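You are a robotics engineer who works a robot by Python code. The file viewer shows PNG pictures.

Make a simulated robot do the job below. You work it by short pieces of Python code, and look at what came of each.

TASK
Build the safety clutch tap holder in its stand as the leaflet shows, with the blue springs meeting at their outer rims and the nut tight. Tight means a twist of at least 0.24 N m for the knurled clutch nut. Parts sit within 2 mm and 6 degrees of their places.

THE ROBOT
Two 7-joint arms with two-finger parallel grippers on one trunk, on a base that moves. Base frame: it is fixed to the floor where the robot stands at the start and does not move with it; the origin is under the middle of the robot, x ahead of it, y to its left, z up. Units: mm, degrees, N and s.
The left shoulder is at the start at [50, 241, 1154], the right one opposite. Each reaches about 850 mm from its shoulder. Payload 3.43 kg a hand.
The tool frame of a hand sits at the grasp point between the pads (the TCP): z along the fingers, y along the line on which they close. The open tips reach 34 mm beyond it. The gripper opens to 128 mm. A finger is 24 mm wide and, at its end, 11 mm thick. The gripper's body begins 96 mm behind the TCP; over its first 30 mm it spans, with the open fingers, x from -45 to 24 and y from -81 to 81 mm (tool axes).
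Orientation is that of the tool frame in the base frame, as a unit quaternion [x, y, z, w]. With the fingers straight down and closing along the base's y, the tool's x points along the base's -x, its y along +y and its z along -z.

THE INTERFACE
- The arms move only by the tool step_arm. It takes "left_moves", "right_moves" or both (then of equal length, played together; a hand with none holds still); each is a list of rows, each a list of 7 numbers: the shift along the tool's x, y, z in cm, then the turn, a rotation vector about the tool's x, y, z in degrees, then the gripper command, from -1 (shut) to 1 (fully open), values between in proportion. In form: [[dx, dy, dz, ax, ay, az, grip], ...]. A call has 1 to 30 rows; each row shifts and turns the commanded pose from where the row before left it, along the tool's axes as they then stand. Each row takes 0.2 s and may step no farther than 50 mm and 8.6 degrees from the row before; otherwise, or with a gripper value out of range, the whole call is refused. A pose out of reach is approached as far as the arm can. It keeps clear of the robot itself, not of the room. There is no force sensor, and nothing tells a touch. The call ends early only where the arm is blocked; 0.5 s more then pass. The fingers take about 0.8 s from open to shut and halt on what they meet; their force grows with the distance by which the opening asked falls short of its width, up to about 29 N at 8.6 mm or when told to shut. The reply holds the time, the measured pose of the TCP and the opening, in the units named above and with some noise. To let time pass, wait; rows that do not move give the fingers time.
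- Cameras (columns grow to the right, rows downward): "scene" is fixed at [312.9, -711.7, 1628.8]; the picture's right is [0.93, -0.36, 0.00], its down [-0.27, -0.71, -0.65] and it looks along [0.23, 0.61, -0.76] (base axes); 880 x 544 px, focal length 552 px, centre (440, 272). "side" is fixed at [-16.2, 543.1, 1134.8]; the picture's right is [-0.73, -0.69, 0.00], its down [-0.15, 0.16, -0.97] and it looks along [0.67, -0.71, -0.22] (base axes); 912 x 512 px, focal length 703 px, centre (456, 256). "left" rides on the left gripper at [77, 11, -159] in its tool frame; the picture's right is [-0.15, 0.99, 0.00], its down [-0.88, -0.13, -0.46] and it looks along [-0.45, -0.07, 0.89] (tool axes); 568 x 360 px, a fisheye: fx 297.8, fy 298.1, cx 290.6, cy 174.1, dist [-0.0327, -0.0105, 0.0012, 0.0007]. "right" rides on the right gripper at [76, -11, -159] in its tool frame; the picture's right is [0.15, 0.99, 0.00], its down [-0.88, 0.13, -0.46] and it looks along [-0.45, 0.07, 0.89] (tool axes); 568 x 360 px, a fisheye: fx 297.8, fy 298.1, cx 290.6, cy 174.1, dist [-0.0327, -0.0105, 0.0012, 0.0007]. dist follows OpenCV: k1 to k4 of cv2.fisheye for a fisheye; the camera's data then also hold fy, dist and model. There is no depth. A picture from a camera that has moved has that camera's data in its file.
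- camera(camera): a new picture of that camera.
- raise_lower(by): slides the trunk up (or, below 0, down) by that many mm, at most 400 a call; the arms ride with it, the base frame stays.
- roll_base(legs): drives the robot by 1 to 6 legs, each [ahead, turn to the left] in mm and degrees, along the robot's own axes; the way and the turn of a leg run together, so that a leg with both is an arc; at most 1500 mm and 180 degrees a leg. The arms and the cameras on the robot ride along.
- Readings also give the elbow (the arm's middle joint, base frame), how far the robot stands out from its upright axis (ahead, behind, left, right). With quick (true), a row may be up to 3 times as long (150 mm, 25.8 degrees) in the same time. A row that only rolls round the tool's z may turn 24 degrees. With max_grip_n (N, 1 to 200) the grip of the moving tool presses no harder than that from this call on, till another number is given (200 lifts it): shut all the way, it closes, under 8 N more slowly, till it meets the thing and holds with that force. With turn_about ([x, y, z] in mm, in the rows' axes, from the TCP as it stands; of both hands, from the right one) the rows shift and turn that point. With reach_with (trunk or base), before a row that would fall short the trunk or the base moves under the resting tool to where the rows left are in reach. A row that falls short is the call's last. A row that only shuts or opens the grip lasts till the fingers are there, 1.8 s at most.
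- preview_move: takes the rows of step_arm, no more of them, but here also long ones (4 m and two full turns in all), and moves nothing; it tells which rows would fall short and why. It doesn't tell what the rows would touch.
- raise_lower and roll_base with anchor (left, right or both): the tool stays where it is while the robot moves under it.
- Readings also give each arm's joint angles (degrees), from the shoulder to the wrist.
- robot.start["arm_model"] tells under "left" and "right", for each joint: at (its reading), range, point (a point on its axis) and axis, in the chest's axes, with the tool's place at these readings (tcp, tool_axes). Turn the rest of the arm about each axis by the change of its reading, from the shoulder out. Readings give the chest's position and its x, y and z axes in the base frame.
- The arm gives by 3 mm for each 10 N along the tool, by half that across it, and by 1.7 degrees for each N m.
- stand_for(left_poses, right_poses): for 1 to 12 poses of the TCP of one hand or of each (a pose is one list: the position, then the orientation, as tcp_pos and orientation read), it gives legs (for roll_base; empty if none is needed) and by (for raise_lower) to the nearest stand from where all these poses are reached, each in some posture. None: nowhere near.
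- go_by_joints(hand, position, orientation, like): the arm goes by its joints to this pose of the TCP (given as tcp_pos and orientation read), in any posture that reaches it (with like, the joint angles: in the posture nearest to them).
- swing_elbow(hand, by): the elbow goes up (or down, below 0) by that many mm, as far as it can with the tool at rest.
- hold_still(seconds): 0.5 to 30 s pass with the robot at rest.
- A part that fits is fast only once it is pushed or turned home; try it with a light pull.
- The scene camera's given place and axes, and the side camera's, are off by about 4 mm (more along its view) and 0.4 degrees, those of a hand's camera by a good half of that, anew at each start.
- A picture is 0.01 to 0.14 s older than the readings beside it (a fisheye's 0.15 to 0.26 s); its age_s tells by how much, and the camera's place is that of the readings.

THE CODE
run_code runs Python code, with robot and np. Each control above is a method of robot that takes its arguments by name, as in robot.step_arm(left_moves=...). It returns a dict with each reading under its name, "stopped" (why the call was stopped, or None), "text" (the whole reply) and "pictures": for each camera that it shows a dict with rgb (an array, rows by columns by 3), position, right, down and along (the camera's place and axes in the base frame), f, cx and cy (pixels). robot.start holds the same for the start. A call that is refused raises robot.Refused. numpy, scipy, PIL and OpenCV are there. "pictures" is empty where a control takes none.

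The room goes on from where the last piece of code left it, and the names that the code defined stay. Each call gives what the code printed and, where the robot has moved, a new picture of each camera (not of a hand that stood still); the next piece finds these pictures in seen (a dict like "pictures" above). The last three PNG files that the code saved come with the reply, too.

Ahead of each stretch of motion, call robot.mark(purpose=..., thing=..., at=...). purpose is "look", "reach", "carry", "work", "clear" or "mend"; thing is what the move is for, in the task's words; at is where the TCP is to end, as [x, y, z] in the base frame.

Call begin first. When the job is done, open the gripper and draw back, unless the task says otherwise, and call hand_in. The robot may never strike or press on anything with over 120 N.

Request:
begin()

```text
The code runs in /workdir/runs/start0.
time: 0.0
left_tcp_pos: [436.1, 66.6, 1093.0]
left_orientation: [-0.001, 1.0, 0.0, 0.0]
left_opening: 127.7
left_joint angles: [122.8, 21.3, -101.1, 90.5, 120.3, -91.5, 66.7]
left_elbow: [300.2, 334.7, 1309.9]
right_tcp_pos: [364.2, -303.2, 1054.7]
right_orientation: [0.0, 1.0, 0.0, 0.0]
right_opening: 128.0
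right_joint angles: [-16.3, 128.8, 26.7, 118.1, -54.3, 78.0, -141.0]
right_elbow: [125.2, -479.1, 1340.4]
trunk travel left (down, up): [-325.0, 76.0]
robot x, y, heading: [-0.1, 1.9, -0.0]
stands out: [481.0, 280.0, 399.0, 552.0]
chest position: [-0.6, -0.6, 1153.3]
chest axes: [[1.0, 0.0, 0.0], [0.0, 1.0, 0.0], [0.0, 0.0, 1.0]]
at 0 s; pictures: scene, right, left, side
```

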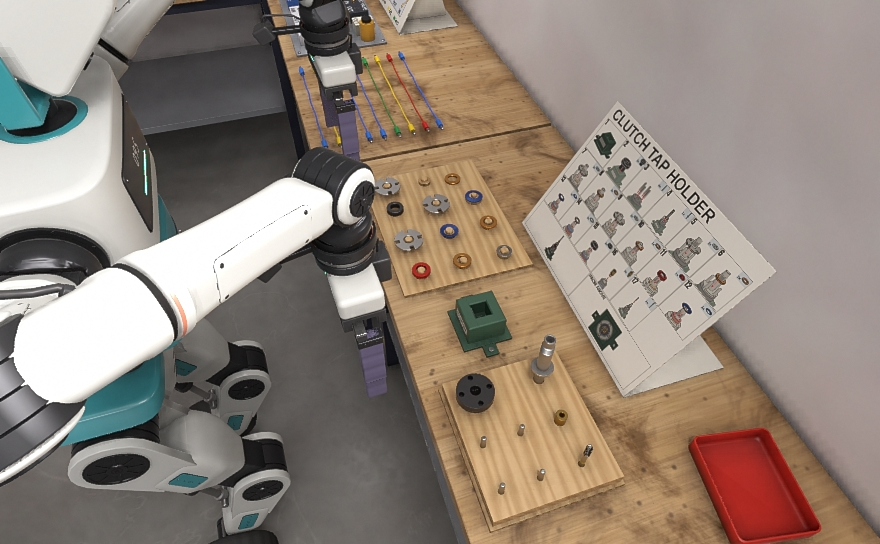

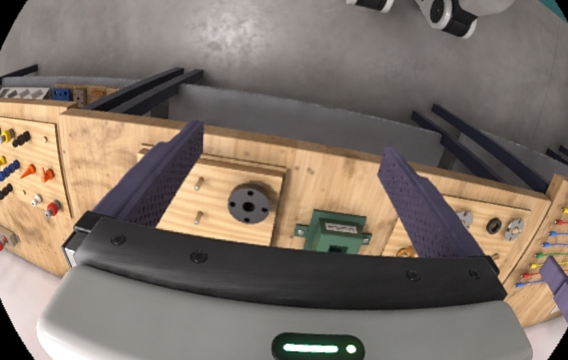

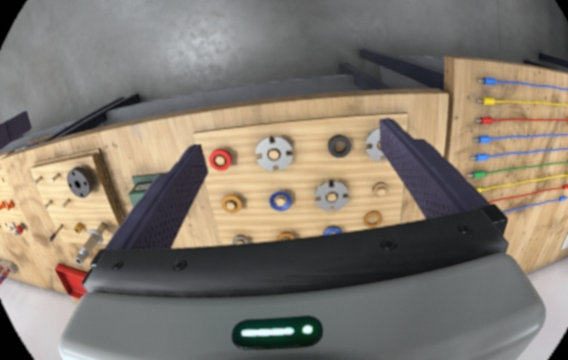

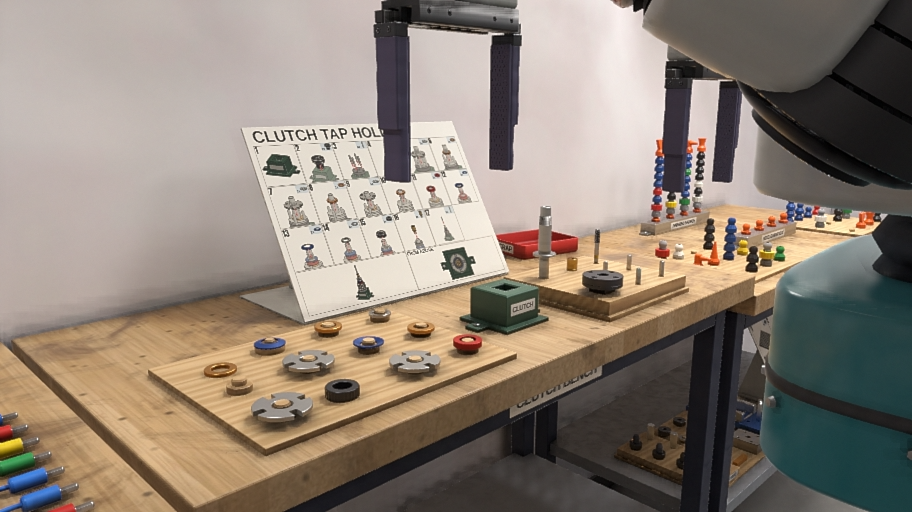

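```python
import numpy as np, cv2, os, json
from PIL import Image
print(robot.start.keys())
P=robot.start['pictures']
for k,v in P.items():
    print(k,{kk:(vv if kk!='rgb' else vv.shape) for kk,vv in v.items()})
print(robot.start['arm_model'])
def crop(img,x0,y0,x1,y1,s,name):
    c=img[y0:y1,x0:x1]
    c=cv2.resize(c,None,fx=s,fy=s,interpolation=cv2.INTER_CUBIC)
    Image.fromarray(c).save(name)
crop(P['scene']['rgb'],510,90,790,400,4,'leaf_scene.png')
crop(P['side']['rgb'],230,110,520,330,5,'leaf_side.png')
print(os.getcwd(), os.listdir('.'))
```

```text
dict_keys(['stopped', 'text', 'time', 'left_tcp_pos', 'left_orientation', 'left_opening', 'left_joint angles', 'left_elbow', 'right_tcp_pos', 'right_orientation', 'right_opening', 'right_joint angles', 'right_elbow', 'trunk travel left (down, up)', 'robot x, y, heading', 'stands out', 'chest position', 'chest axes', 'pictures', 'arm_model'])
scene {'position': array([ 312.9, -711.7, 1628.8]), 'right': array([ 0.934 , -0.3574,  0.    ]), 'down': array([-0.2703, -0.7063, -0.6543]), 'along': array([ 0.2339,  0.6111, -0.7562]), 'f': 551.7, 'cx': 440.0, 'cy': 272.0, 'age_s': 0.093, 'rgb': (544, 880, 3)}
right {'position': array([ 287.3, -315.8, 1214.7]), 'right': array([-1.459e-01,  9.893e-01, -5.000e-04]), 'down': array([0.8809, 0.1302, 0.455 ]), 'along': array([ 0.4502,  0.066 , -0.8905]), 'f': 297.8, 'cx': 290.6, 'cy': 174.1, 'fy': 298.1, 'dist': array([-0.0327, -0.0105,  0.0012,  0.0007]), 'model': 'fisheye', 'age_s': 0.172, 'rgb': (360, 568, 3)}
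left {'position': array([ 357. ,   80.9, 1250.4]), 'right': array([ 0.1459,  0.9893, -0.    ]), 'down': array([ 0.8799, -0.1298,  0.4571]), 'along': array([ 0.4522, -0.0667, -0.8894]), 'f': 297.8, 'cx': 290.6, 'cy': 174.1, 'fy': 298.1, 'dist': array([-0.0327, -0.0105,  0.0012,  0.0007]), 'model': 'fisheye', 'age_s': 0.238, 'rgb': (360, 568, 3)}
side {'position': array([ -16.2,  543.1, 1134.8]), 'right': array([-0.7284, -0.6852,  0.    ]), 'down': array([-0.1523,  0.1619, -0.975 ]), 'along': array([ 0.668 , -0.7102, -0.2223]), 'f': 703.4, 'cx': 456.0, 'cy': 256.0, 'age_s': 0.051, 'rgb': (512, 912, 3)}
{'left': {'at': [122.79, 21.27, -101.09, 90.54, 120.31, -91.46, 66.75], 'range': [[-66.0, 170.0], [-23.0, 147.0], [-147.0, 147.0], [2.0, 144.0], [-164.0, 164.0], [-115.0, 115.0], [-172.0, 172.0]], 'point': [[50.0, 176.7, 0.0], [50.0, 241.1, 0.0], [122.9, 274.9, 46.9], [300.9, 335.3, 157.1], [354.7, 254.3, 169.7], [435.5, 67.1, 175.0], [435.6, 67.0, 120.0]], 'axis': [[0.0, -1.0, 0.0], [-0.5415, 0.0, 0.8407], [-0.7834, -0.3628, -0.5046], [0.4727, 0.1793, -0.8628], [-0.3961, 0.9178, -0.0263], [-0.9181, -0.3963, -0.0006], [-0.0009, 0.0006, 1.0]], 'slides': [False, False, False, False, False, False, False], 'tcp': [435.7, 66.9, -61.0], 'tool_axes': [[-1.0, -0.0017, -0.0009], [-0.0017, 1.0, -0.0006], [0.0009, -0.0006, -1.0]]}, 'right': {'at': [-16.29, 128.84, 26.7, 118.09, -54.27, 77.97, -141.01], 'range': [[-66.0, 170.0], [-23.0, 147.0], [-147.0, 147.0], [2.0, 144.0], [-164.0, 164.0], [-115.0, 115.0], [-172.0, 172.0]], 'point': [[50.0, -176.8, 0.0], [50.0, -241.2, 0.0], [66.4, -313.6, 56.0], [123.7, -477.0, 188.3], [208.7, -429.0, 179.8], [363.9, -303.5, 137.3], [363.9, -303.5, 82.3]], 'axis': [[0.0, -1.0, 0.0], [-0.9598, 0.0, 0.2805], [0.1759, -0.7789, 0.602], [-0.236, 0.5603, 0.7939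], [0.7603, 0.6153, -0.2082], [-0.6291, 0.7774, 0.0], [0.0001, 0.0001, -1.0]], 'slides': [False, False, False, False, False, False, False], 'tcp': [363.9, -303.5, -98.7], 'tool_axes': [[-1.0, 0.0001, -0.0001], [0.0001, 1.0, 0.0001], [0.0001, 0.0001, -1.0]]}}
/workdir/runs/start0 ['now.json', '.link', 'leaf_side.png', '.new', 'leaf_scene.png', '.mark', '.shown', 'printed.txt', 'pics']
at 0 s; pictures: leaf_scene.png, leaf_side.png
```

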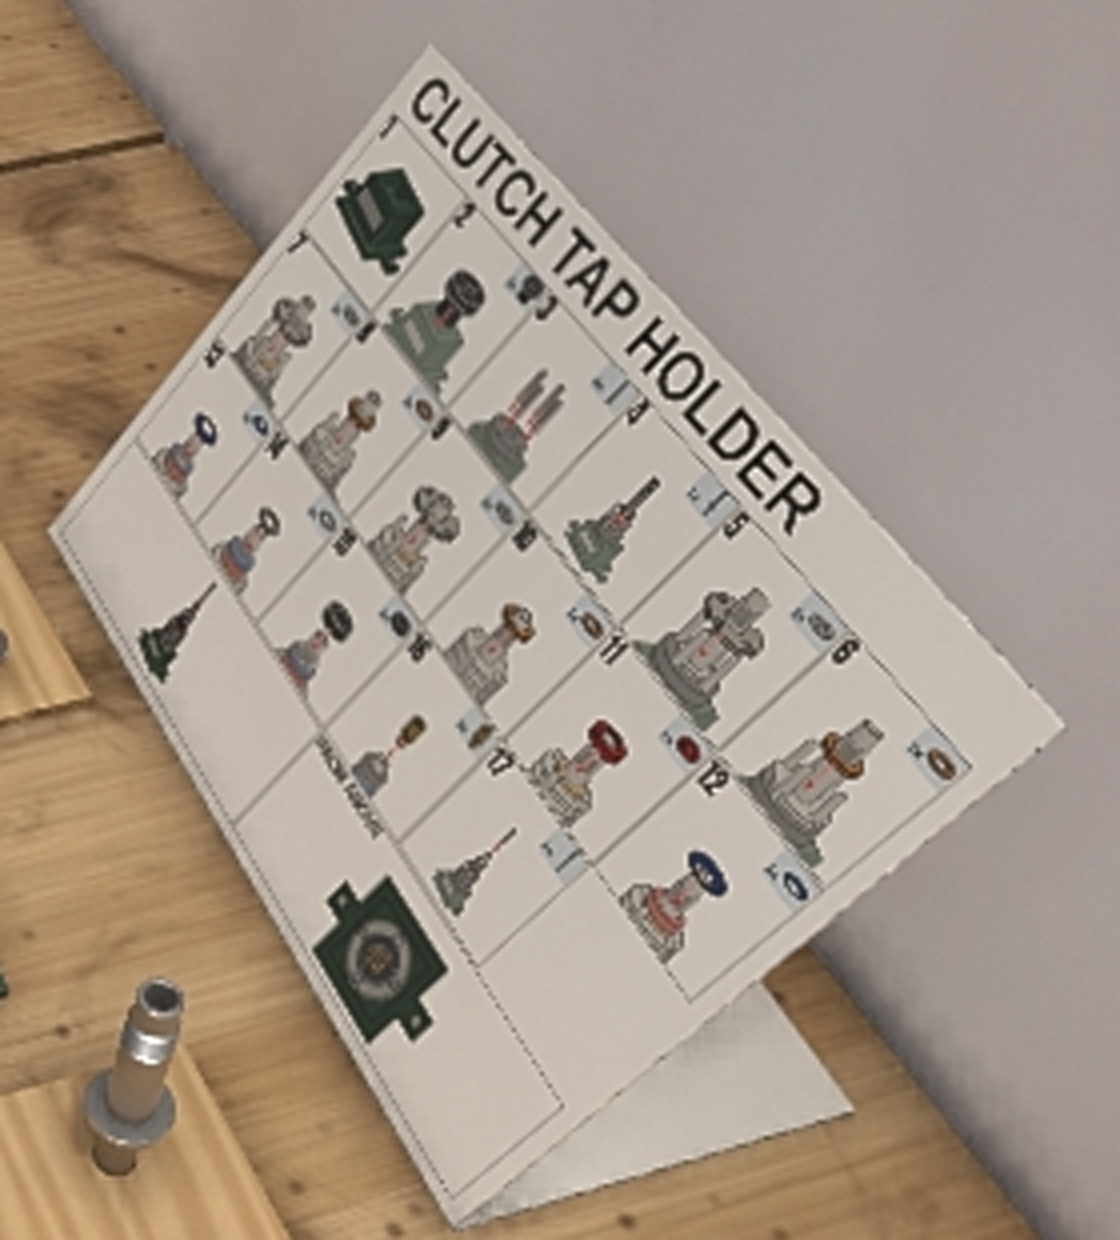

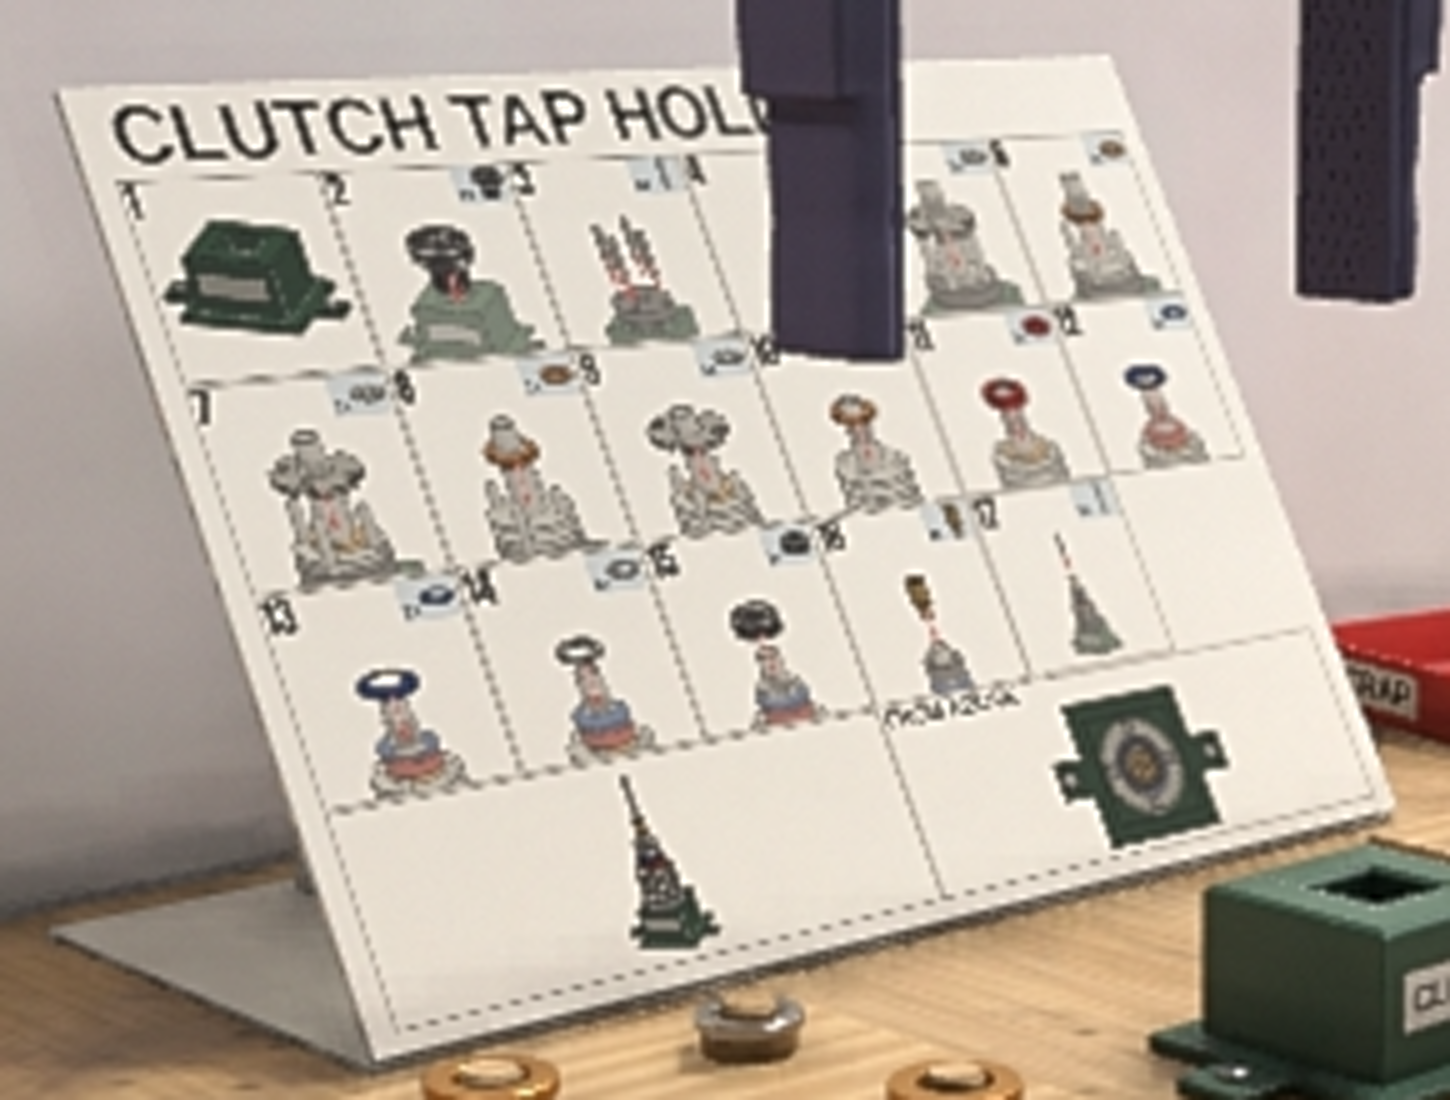

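```python
def grab(cam,n=6):
    ims=[]
    for i in range(n):
        r=robot.camera(camera=cam); p=r['pictures'][cam]; ims.append(p['rgb'].astype(np.float32))
    q=dict(p); q['rgb']=np.clip(np.mean(ims,0)+.5,0,255).astype(np.uint8); q['std']=np.std(ims,0).mean()
    return q
S0=grab('scene',8); D0=grab('side',8)
print(S0['std'],D0['std'])
src=np.float32([[617.5,101],[776,271],[624,397],[522,222]])
W,H=1600,1300
M=cv2.getPerspectiveTransform(src,np.float32([[0,0],[W,0],[W,H],[0,H]]))
Image.fromarray(cv2.warpPerspective(S0['rgb'],M,(W,H),flags=cv2.INTER_LANCZOS4)).save('a.png')
crop(S0['rgb'],360,140,640,540,3.5,'b.png')
crop(D0['rgb'],140,190,700,460,3,'c.png')
```

```text
0.6892563 0.70746404
at 0 s; pictures: a.png, b.png, c.png
```

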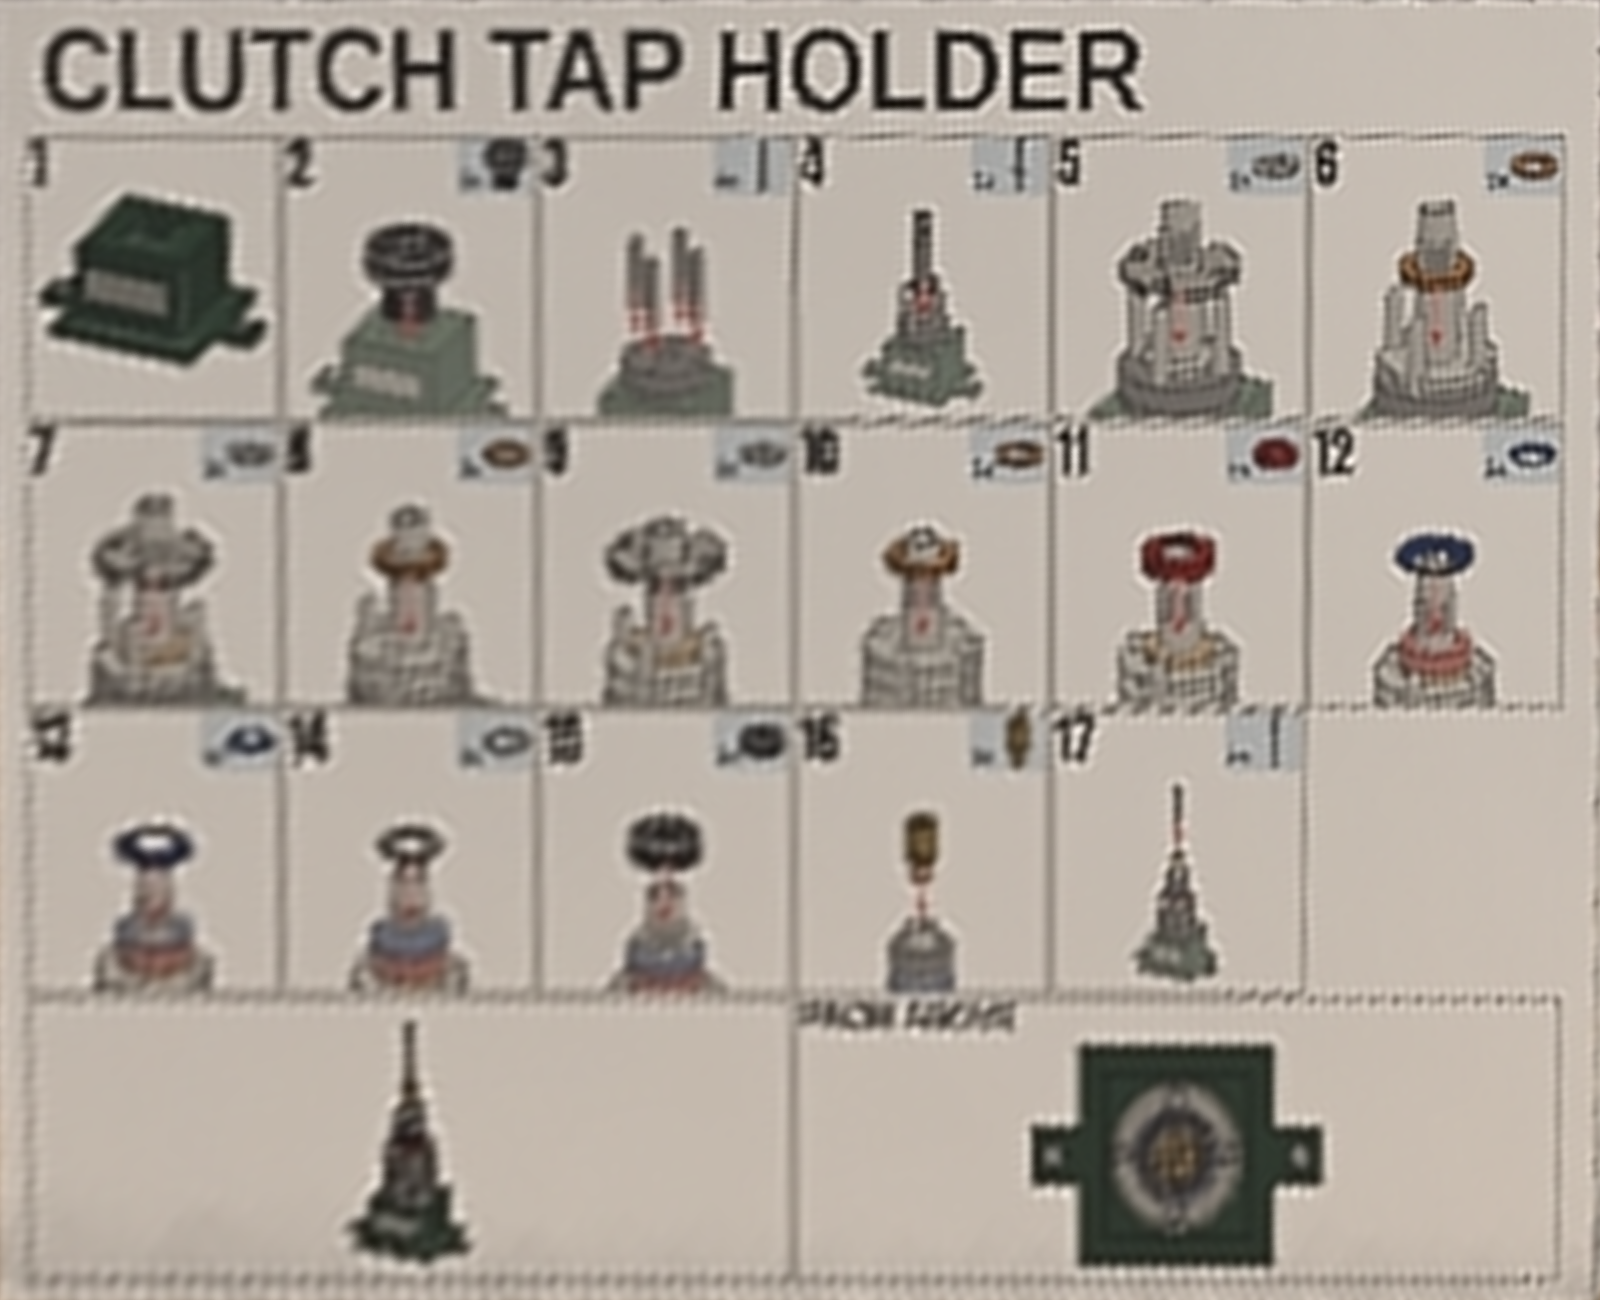

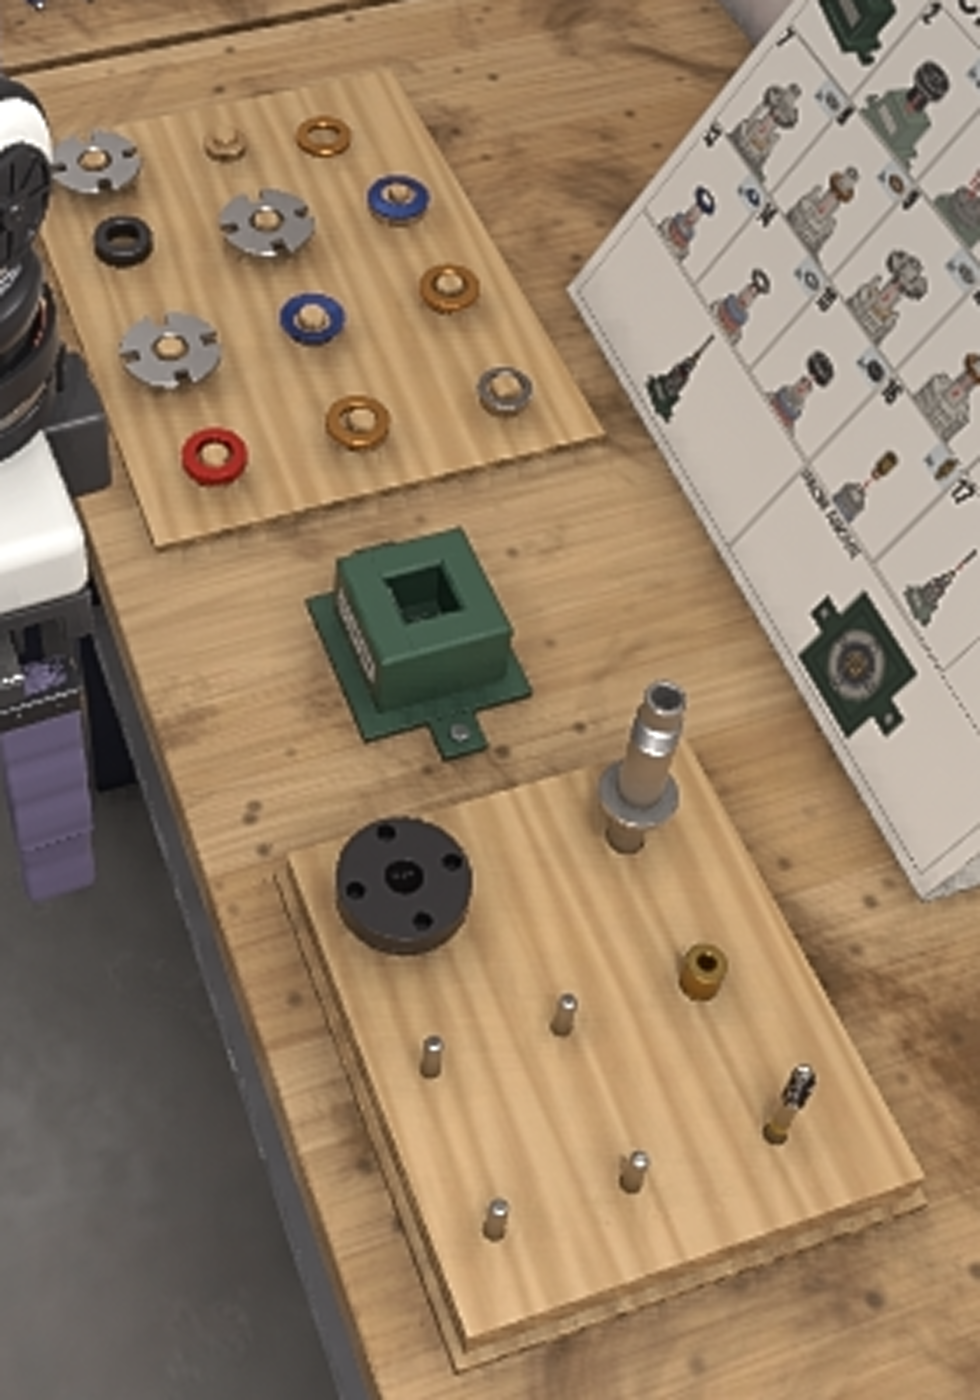

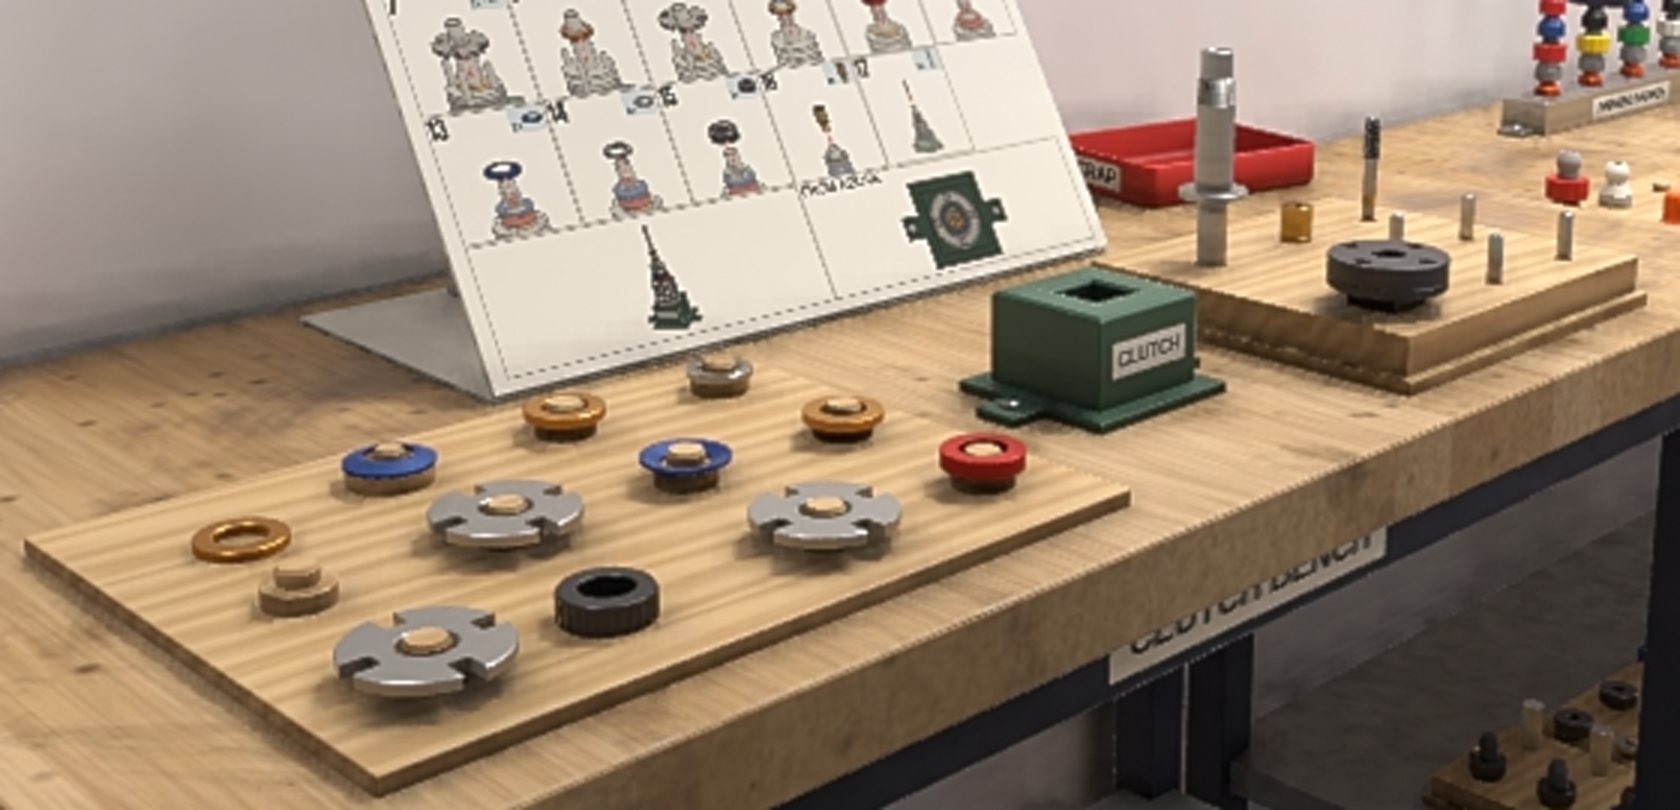

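```python
from scipy.spatial.transform import Rotation as Rot
from scipy.optimize import least_squares
np.set_printoptions(precision=2,suppress=True,linewidth=160)
def camR(c):
    R=np.array([c['right'],c['down'],c['along']],float).T
    u,s,vt=np.linalg.svd(R); return u@vt
def proj(c,X):
    X=np.asarray(X,float); q=(X-c['position'])@camR(c)
    if c.get('model')=='fisheye':
        r=np.hypot(q[...,0],q[...,1]); th=np.arctan2(r,q[...,2]); k=c['dist']
        td=th*(1+k[0]*th**2+k[1]*th**4+k[2]*th**6+k[3]*th**8); s=td/np.maximum(r,1e-9)
        return np.stack([c['cx']+c['f']*q[...,0]*s,c['cy']+c['fy']*q[...,1]*s],-1)
    return np.stack([c['cx']+c['f']*q[...,0]/q[...,2],c['cy']+c['f']*q[...,1]/q[...,2]],-1)
def ray(c,uv):
    uv=np.asarray(uv,float)
    if c.get('model')=='fisheye':
        x=(uv[...,0]-c['cx'])/c['f']; y=(uv[...,1]-c['cy'])/c['fy']; td=np.hypot(x,y); th=td.copy(); k=c['dist']
        for i in range(12): th=td/(1+k[0]*th**2+k[1]*th**4+k[2]*th**6+k[3]*th**8)
        s=np.sin(th)/np.maximum(td,1e-9); d=np.stack([x*s,y*s,np.cos(th)],-1)
    else:
        d=np.stack([(uv[...,0]-c['cx'])/c['f'],(uv[...,1]-c['cy'])/c['f'],np.ones(uv.shape[:-1])],-1); d/=np.linalg.norm(d,axis=-1,keepdims=True)
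    return d@camR(c).T
def onz(c,uv,z):
    d=ray(c,uv); t=(z-c['position'][2])/d[...,2]; return c['position']+d*t[...,None]
def tri(obs):
    A=np.zeros((3,3)); b=np.zeros(3)
    for c,uv in obs:
        d=ray(c,uv); M=np.eye(3)-np.outer(d,d); A+=M; b+=M@c['position']
    X=np.linalg.solve(A,b); return X,[proj(c,X)-np.array(uv) for c,uv in obs]
sb=lambda x,y:(360+(x+.5)/3.5-.5,140+(y+.5)/3.5-.5)
dc=lambda x,y:(140+(x+.5)/3-.5,190+(y+.5)/3-.5)
pts={'plateA':((94,159),(427,637)),'plateB':((266,218),(506,503)),'plateC':((170,346),(823,504)),'nut':((123,237),(607,583)),
'peg':((225,138),(297,570)),'brA':((323,135),(241,535)),'blueFar':((398,191),(390,449)),'blueNear':((312,316),(686,451)),'brB':((450,283),(564,403)),'brC':((359,418),(843,402)),
'washer':((506,383),(720,361)),'red':((214,454),(983,448)),'standhole':((422,591),(1096,290)),'body':((404,876),(1388,253)),'spindle':((664,696),(1216,49)),'collet':((707,961),(1297,205)),'tap':((805,1072),(1373,118)),
'pin1':((433,1043),(1496,235)),'pin2':((568,1000),(1397,214)),'pin3':((499,1206),(1567,212)),'pin4':((640,1158),(1468,196)),
'b1c':((160,545),(1129,492)),'b1d':((390,68),(26,541)),'b2a':((290,857),(1409,339)),'b2b':((468,1337),(1636,258)),'screw':((460,733),(0,0))}
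for k,(a,b) in pts.items():
    if b==(0,0): continue
    X,e=tri([(S0,sb(*a)),(D0,dc(*b))]); print(k,X,e)
```

```text
plateA [537.14 198.2  845.46] [array([ 0.3 , -0.68]), array([1.25, 1.11])]
plateB [618.42 110.13 844.78] [array([ 0.38, -0.87]), array([1.31, 1.2 ])]
plateC [530.    28.84 844.75] [array([ 0.62, -1.07]), array([1.72, 1.33])]
nut [533.66 127.75 842.53] [array([ 0.54, -1.07]), array([1.87, 1.57])]
peg [622.68 194.3  841.59] [array([ 0.48, -1.26]), array([2.06, 1.95])]
brA [684.68 182.59 834.38] [array([ 0.4 , -1.11]), array([1.67, 1.64])]
blueFar [703.58 106.02 843.87] [array([ 0.45, -1.17]), array([1.57, 1.53])]
blueNear [614.98  24.34 843.4 ] [array([ 0.65, -1.3 ]), array([1.82, 1.56])]
brB [700.67  21.2  843.37] [array([ 0.6 , -1.36]), array([1.71, 1.59])]
brC [609.94 -59.67 844.84] [array([ 0.86, -1.55]), array([2.06, 1.64])]
washer [696.64 -64.11 844.  ] [array([ 0.69, -1.41]), array([1.66, 1.46])]
red [526.23 -57.09 845.44] [array([ 0.83, -1.29]), array([1.96, 1.39])]
standhole [ 584.65 -199.79  872.07] [array([ 0.98, -1.52]), array([1.82, 1.27])]
body [ 514.35 -341.93  875.82] [array([ 1.58, -1.97]), array([2.35, 1.2 ])]
spindle [ 624.74 -346.34  964.33] [array([ 1.62, -2.64]), array([2.34, 1.67])]
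collet [ 621.11 -421.59  869.33] [array([ 1.7 , -2.41]), array([2.3 , 1.35])]
tap [ 617.95 -491.34  909.21] [array([ 1.96, -2.75]), array([2.35, 1.31])]
pin1 [ 495.83 -415.99  874.84] [array([ 1.93, -2.26]), array([2.58, 1.14])]
pin2 [ 555.93 -418.86  875.42] [array([ 1.84, -2.38]), array([2.47, 1.27])]
pin3 [ 492.7  -486.26  875.58] [array([ 2.08, -2.39]), array([2.53, 1.  ])]
pin4 [ 553.14 -488.46  874.3 ] [array([ 2.01, -2.54]), array([2.47, 1.15])]
b1c [481.54 -94.38 828.75] [array([ 0.55, -0.73]), array([1.19, 0.74])]
b1d [753.16 234.96 829.37] [array([ 0.17, -0.55]), array([0.82, 0.84])]
b2a [ 476.66 -301.42  848.42] [array([ 1.45, -1.69]), array([2.3 , 1.11])]
b2b [ 466.97 -519.32  848.57] [array([ 2.38, -2.59]), array([2.81, 0.97])]
at 0 s; pictures: none, as the robot has not moved
```

```python
R0=grab('right',8); L0=grab('left',8)
print(R0['position'],L0['position'],R0['std'],L0['std'])
crop(L0['rgb'],180,110,420,260,7,'a.png')
crop(R0['rgb'],130,130,440,270,5,'b.png')
crop(D0['rgb'],460,195,690,340,7,'c.png')
for i in range(5):
    r=robot.camera(camera='right'); print({k:v for k,v in r.items() if 'tcp' in k or 'orient' in k}, r['pictures']['right']['position'],r['pictures']['right']['along'])
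print(r['text'])
```

```text
[ 287.3 -315.8 1214.7] [ 357.    80.9 1250.4] 5.066806 5.438309
{} [ 287.3 -315.8 1214.7] [ 0.45  0.07 -0.89]
{} [ 287.3 -315.8 1214.7] [ 0.45  0.07 -0.89]
{} [ 287.3 -315.8 1214.7] [ 0.45  0.07 -0.89]
{} [ 287.3 -315.8 1214.7] [ 0.45  0.07 -0.89]
{} [ 287.3 -315.8 1214.7] [ 0.45  0.07 -0.89]
taken
at 0 s; pictures: a.png, b.png, c.png
```

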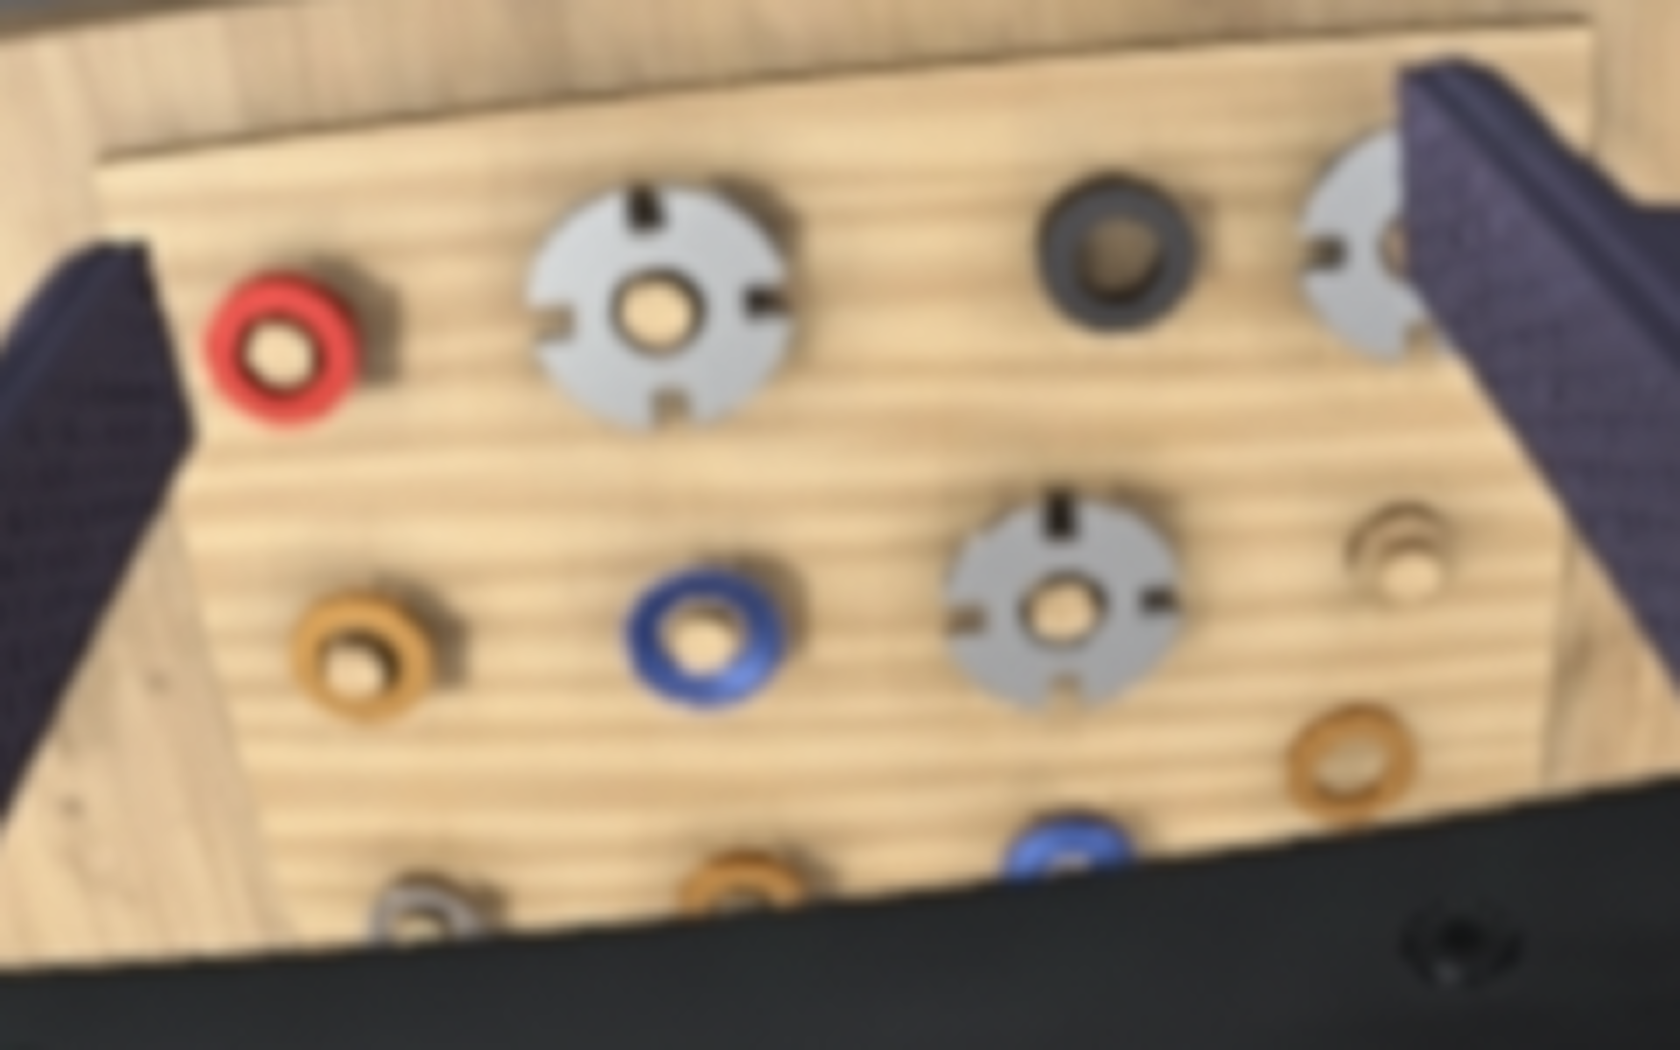

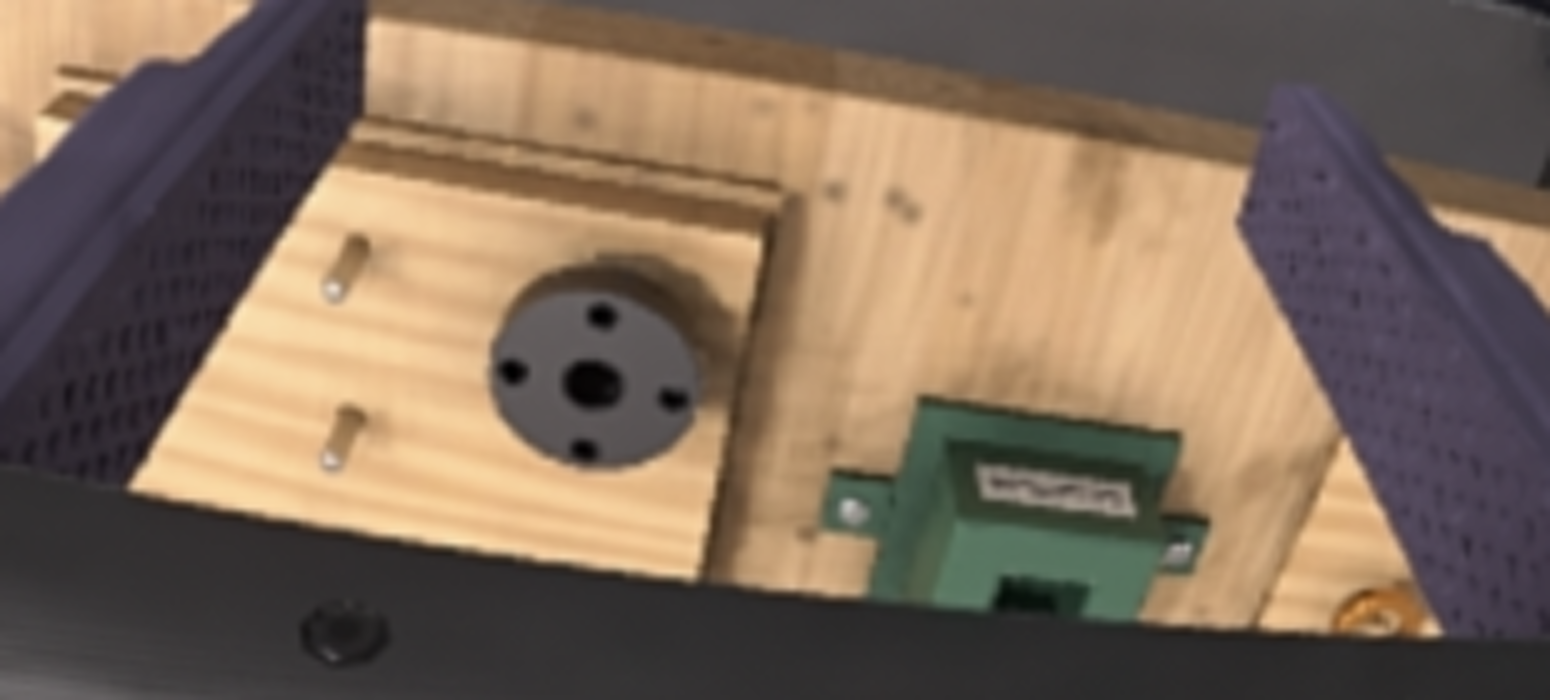

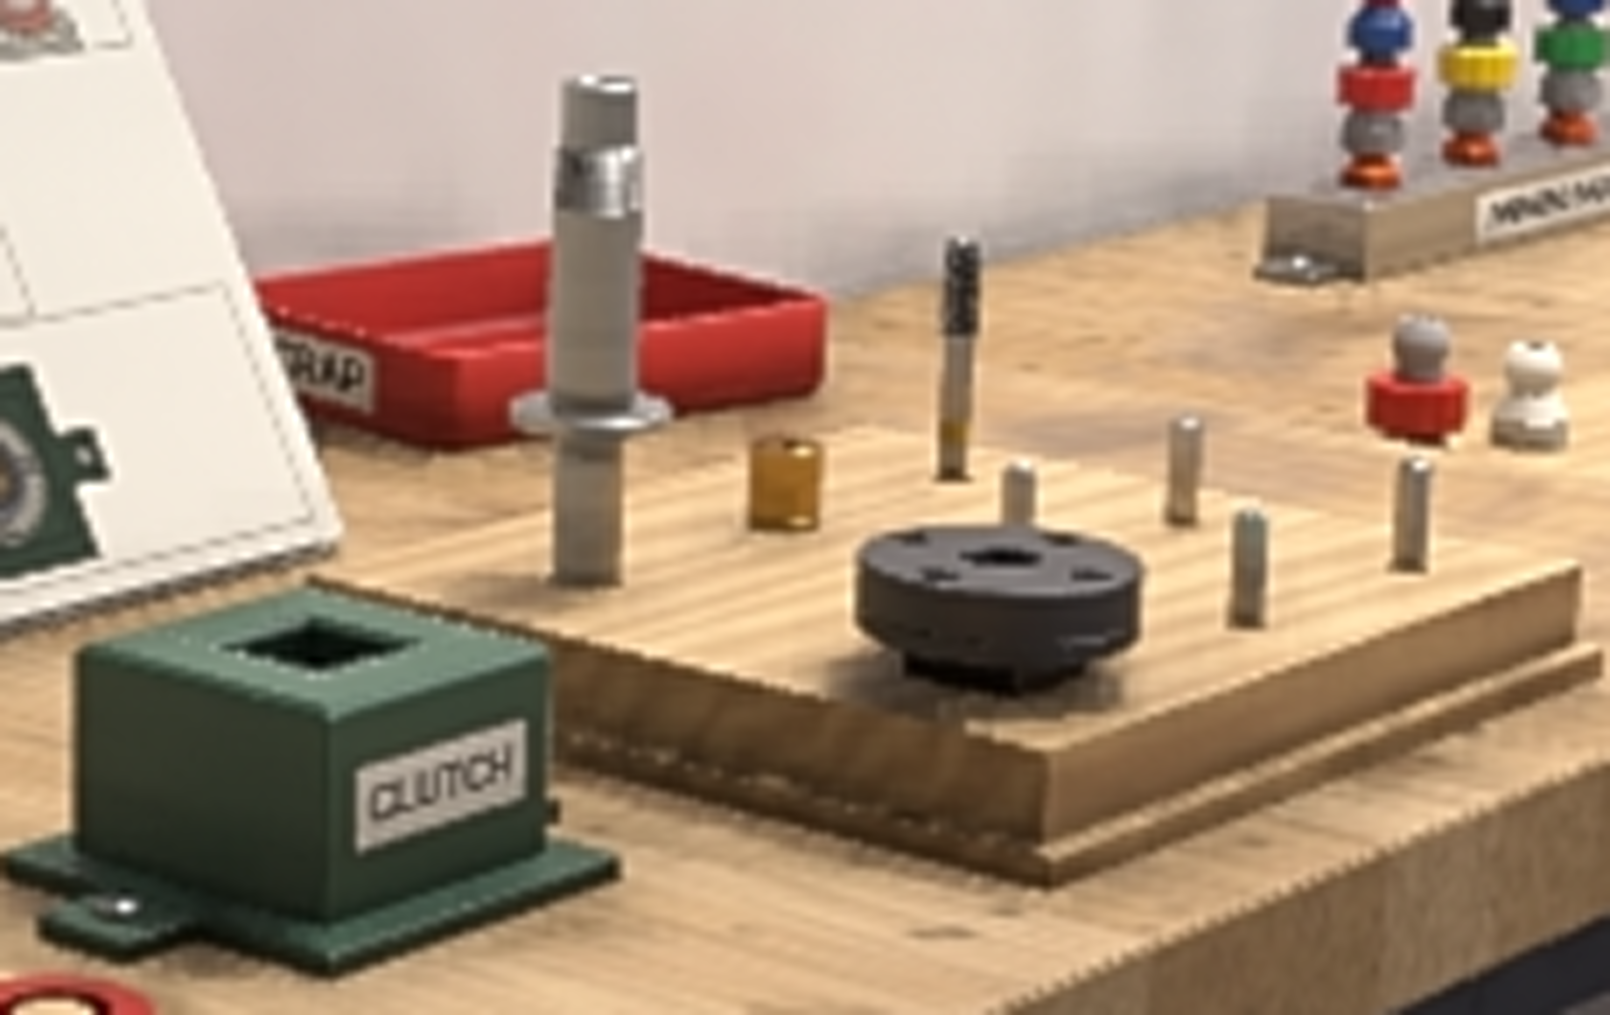

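```python
lc=lambda x,y:(180+(x+.5)/7-.5,110+(y+.5)/7-.5)
rc=lambda x,y:(130+(x+.5)/5-.5,130+(y+.5)/5-.5)
d7=lambda x,y:(460+(x+.5)/7-.5,195+(y+.5)/7-.5)
obs=[]
for k,(a,b) in pts.items():
    obs.append(('S',k,sb(*a)))
    if b!=(0,0): obs.append(('D',k,dc(*b)))
for k,p in {'plateB':(1061,610),'plateC':(658,313),'nut':(1116,257),'peg':(1409,574),'brA':(1352,765),'blueNear':(703,641),'brC':(356,667),'red':(280,355),'b1c':(97,164),'b1a':(1590,27)}.items(): obs.append(('L',k,lc(*p)))
obs.append(('D','b1a',dc(376,778)))
for k,p in {'body':(593,384),'pin1':(334,290),'pin2':(331,460),'b2a':(766,238),'screw':(853,511),'h1':(602,316),'h2':(675,399),'h3':(583,450),'h4':(512,372),'screw2':(1180,548)}.items(): obs.append(('R',k,rc(*p)))
for k,p in {'h1':(355,889),'h2':(386,831),'h3':(452,860),'h4':(422,920)}.items(): obs.append(('S',k,sb(*p)))
for k,p in {'h1':(1088,574),'h2':(938,574),'h3':(914,538),'h4':(1060,539),'screw2':(123,905)}.items(): obs.append(('D',k,d7(*p)))
cams={'S':S0,'D':D0,'L':L0,'R':R0}
def adj(c,p):
    R=Rot.from_rotvec(np.radians(p[3:6])).as_matrix()@camR(c); q=dict(c); q['position']=c['position']+p[:3]; q['right'],q['down'],q['along']=R.T; return q
names=sorted(set(o[1] for o in obs))
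X0=np.array([tri([(cams[c],uv) for c,k,uv in obs if k==n])[0] for n in names])
def res(p):
    cs={k:adj(cams[k],p[6*i:6*i+6]) for i,k in enumerate('SDLR')}; X=p[24:].reshape(-1,3)
    r=[(proj(cs[c],X[names.index(k)])-uv)/0.35 for c,k,uv in obs]
    pr=p[:24]/np.array([4,4,4,.3,.3,.3]*2+[2,2,2,.2,.2,.2]*2)
    return np.concatenate(r+[pr])
s=least_squares(res,np.concatenate([np.zeros(24),X0.ravel()]),loss='soft_l1')
print(s.x[:24].reshape(4,6)); X=dict(zip(names,s.x[24:].reshape(-1,3)))
for k in names: print(k,X[k])
print(np.std(s.fun[:-24])*.35)
S1=adj(S0,s.x[0:6]); D1=adj(D0,s.x[6:12]); L1=adj(L0,s.x[12:18]); R1=adj(R0,s.x[18:24])
print('wheel',onz(R1,np.array([470.,30]),80),onz(R1,np.array([375.,8]),80))
print('bench edge',onz(S1,np.array([400.,365]),825),onz(S1,np.array([450.,490]),825))
q=[0,1,0,0]
print(robot.stand_for(right_poses=[[585,-200,910]+q,[585,-200,1050]+q,[618,-491,930]+q,[493,-486,900]+q],left_poses=[[585,-200,910]+q,[585,-200,1050]+q,[704,106,875]+q,[697,-64,875]+q,[685,183,865]+q,[537,198,875]+q]))
print(robot.stand_for(right_poses=[[585,-200,910]+q,[585,-200,1050]+q,[618,-491,930]+q,[493,-486,900]+q,[704,106,875]+q,[697,-64,875]+q,[685,183,865]+q,[537,198,875]+q]))
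```

```text
[[ 6.28  0.58 -0.   -0.07  0.02  0.29]
 [ 2.41  0.46 -3.82  0.11  0.06 -0.23]
 [-0.01 -0.11  4.07 -0.03 -0.12  0.05]
 [-1.82 -0.14 -1.32 -0.    0.08 -0.04]]
b1a [496.49 244.27 825.66]
b1c [482.02 -93.49 824.44]
b1d [752.87 234.39 826.  ]
b2a [ 478.17 -300.18  843.8 ]
b2b [ 468.98 -519.51  842.99]
blueFar [703.99 106.23 840.87]
blueNear [615.85  24.97 840.1 ]
body [ 516.05 -341.48  871.16]
brA [684.9  182.77 831.56]
brB [701.36  21.5  840.21]
brC [611.06 -58.98 841.37]
collet [ 623.01 -421.51  864.91]
h1 [ 493.68 -340.25  871.5 ]
h2 [ 516.96 -318.45  871.65]
h3 [ 538.41 -342.55  871.6 ]
h4 [ 515.13 -364.05  871.29]
nut [533.89 128.91 839.55]
peg [623.58 194.82 839.06]
pin1 [ 497.83 -415.92  869.98]
pin2 [ 557.68 -418.53  870.39]
pin3 [ 494.74 -486.25  870.36]
pin4 [ 555.23 -488.5   869.36]
plateA [537.51 198.64 842.2 ]
plateB [619.15 110.04 841.26]
plateC [531.07  29.32 841.13]
red [527.61 -56.31 841.66]
screw [ 584.71 -256.18  824.44]
screw2 [ 586.21 -141.41  826.64]
spindle [ 626.43 -346.29  960.38]
standhole [ 586.02 -199.4   868.06]
tap [ 620.03 -491.42  904.7 ]
washer [697.51 -63.83 840.6 ]
0.20288570483309087
wheel [ 69.85 419.28  80.  ] [115.95 -19.7   80.  ]
bench edge [ 428.31 -231.55  825.  ] [ 431.67 -453.87  825.  ]
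{'stopped': None, 'text': 'legs: [[0.0, -45.0], [212.1, 0.0], [0.0, 45.0]]\nby: -100.0', 'legs': [[0.0, -45.0], [212.1, 0.0], [0.0, 45.0]], 'by': -100.0, 'pictures': {}}
{'stopped': None, 'text': 'legs: [[0.0, 26.6], [167.7, 0.0], [0.0, 3.4]]\nby: 0.0', 'legs': [[0.0, 26.6], [167.7, 0.0], [0.0, 3.4]], 'by': 0.0, 'pictures': {}}
at 0 s; pictures: scene, side
```

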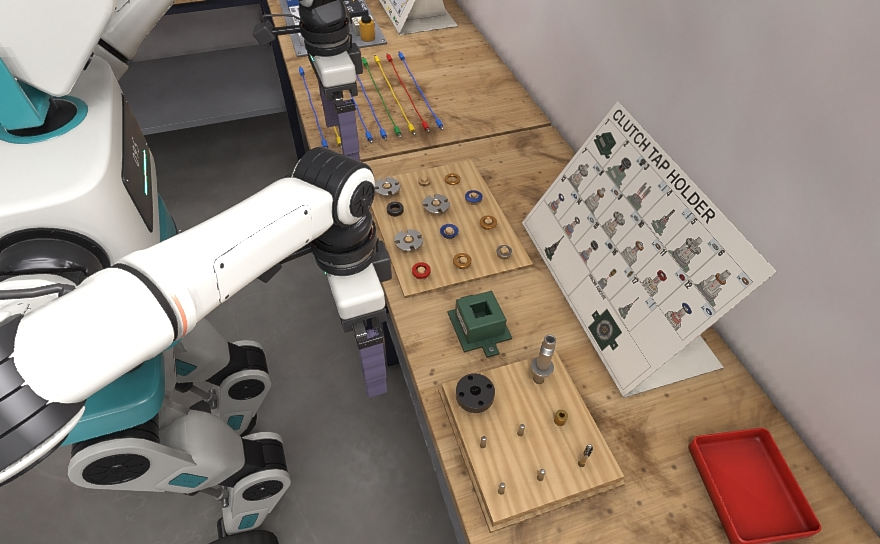

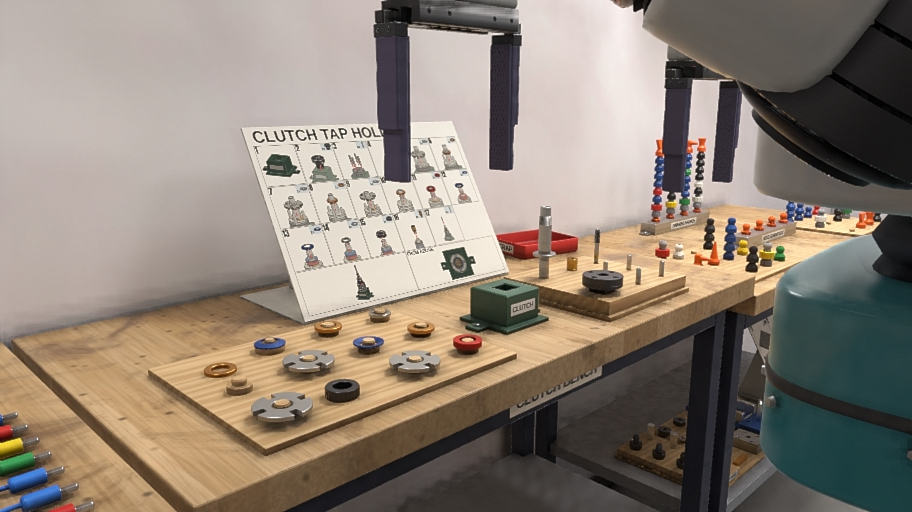

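```python
def mirror_tri(c,a,b):
    d1=ray(c,a); d2=ray(c,b)*[1,-1,1]; p1=c['position']; p2=p1*[1,-1,1]
    A=np.zeros((3,3)); bb=np.zeros(3)
    for p,d in ((p1,d1),(p2,d2)):
        M=np.eye(3)-np.outer(d,d); A+=M; bb+=M@p
    return np.linalg.solve(A,bb)
print('knee',mirror_tri(S1,(288,470),(268,368)))
print('wheel',mirror_tri(S1,(277,540),(250,425)))
for z in (0,100,200,300,400,500): print(z,onz(S1,np.array([289.,475]),z),onz(S1,np.array([277.,540]),z),onz(R1,np.array([462.,37]),z),onz(R1,np.array([380.,11]),z))
for z in (0,150,250): print('shelf',z,onz(R1,np.array([300.,95]),z),onz(R1,np.array([203.,72]),z),onz(R1,np.array([435.,106]),z))
crop(S0['rgb'],0,250,460,544,3,'a.png')
crop(R0['rgb'],100,0,568,200,3.5,'b.png')
crop(D0['rgb'],500,280,912,512,3.5,'c.png')
```

```text
knee [ 165.36 -142.05  386.3 ]
wheel [  55.57 -174.43   77.83]
0 [117.14  18.94   0.  ] [  53.1  -148.26    0.  ] [103.83 433.21   0.  ] [111.29  24.16   0.  ]
100 [129.54 -25.88 100.  ] [  69.43 -182.82  100.  ] [118.8  371.47 100.  ] [125.65  -3.87 100.  ]
200 [141.95 -70.71 200.  ] [  85.77 -217.38  200.  ] [133.77 309.72 200.  ] [140.01 -31.9  200.  ]
300 [ 154.35 -115.53  300.  ] [ 102.1  -251.93  300.  ] [148.74 247.98 300.  ] [154.36 -59.93 300.  ]
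400 [ 166.76 -160.35  400.  ] [ 118.44 -286.49  400.  ] [163.71 186.24 400.  ] [168.72 -87.96 400.  ]
500 [ 179.16 -205.17  500.  ] [ 134.78 -321.05  500.  ] [178.68 124.5  500.  ] [ 183.07 -115.99  500.  ]
shelf 0 [ 529.46 -241.33    0.  ] [ 478.27 -656.82    0.  ] [458.7  371.59   0.  ]
shelf 150 [ 499.3  -250.55  150.  ] [ 454.43 -614.68  150.  ] [437.28 286.59 150.  ]
shelf 250 [ 479.19 -256.7   250.  ] [ 438.55 -586.59  250.  ] [423.01 229.93 250.  ]
at 0 s; pictures: a.png, b.png, c.png
```

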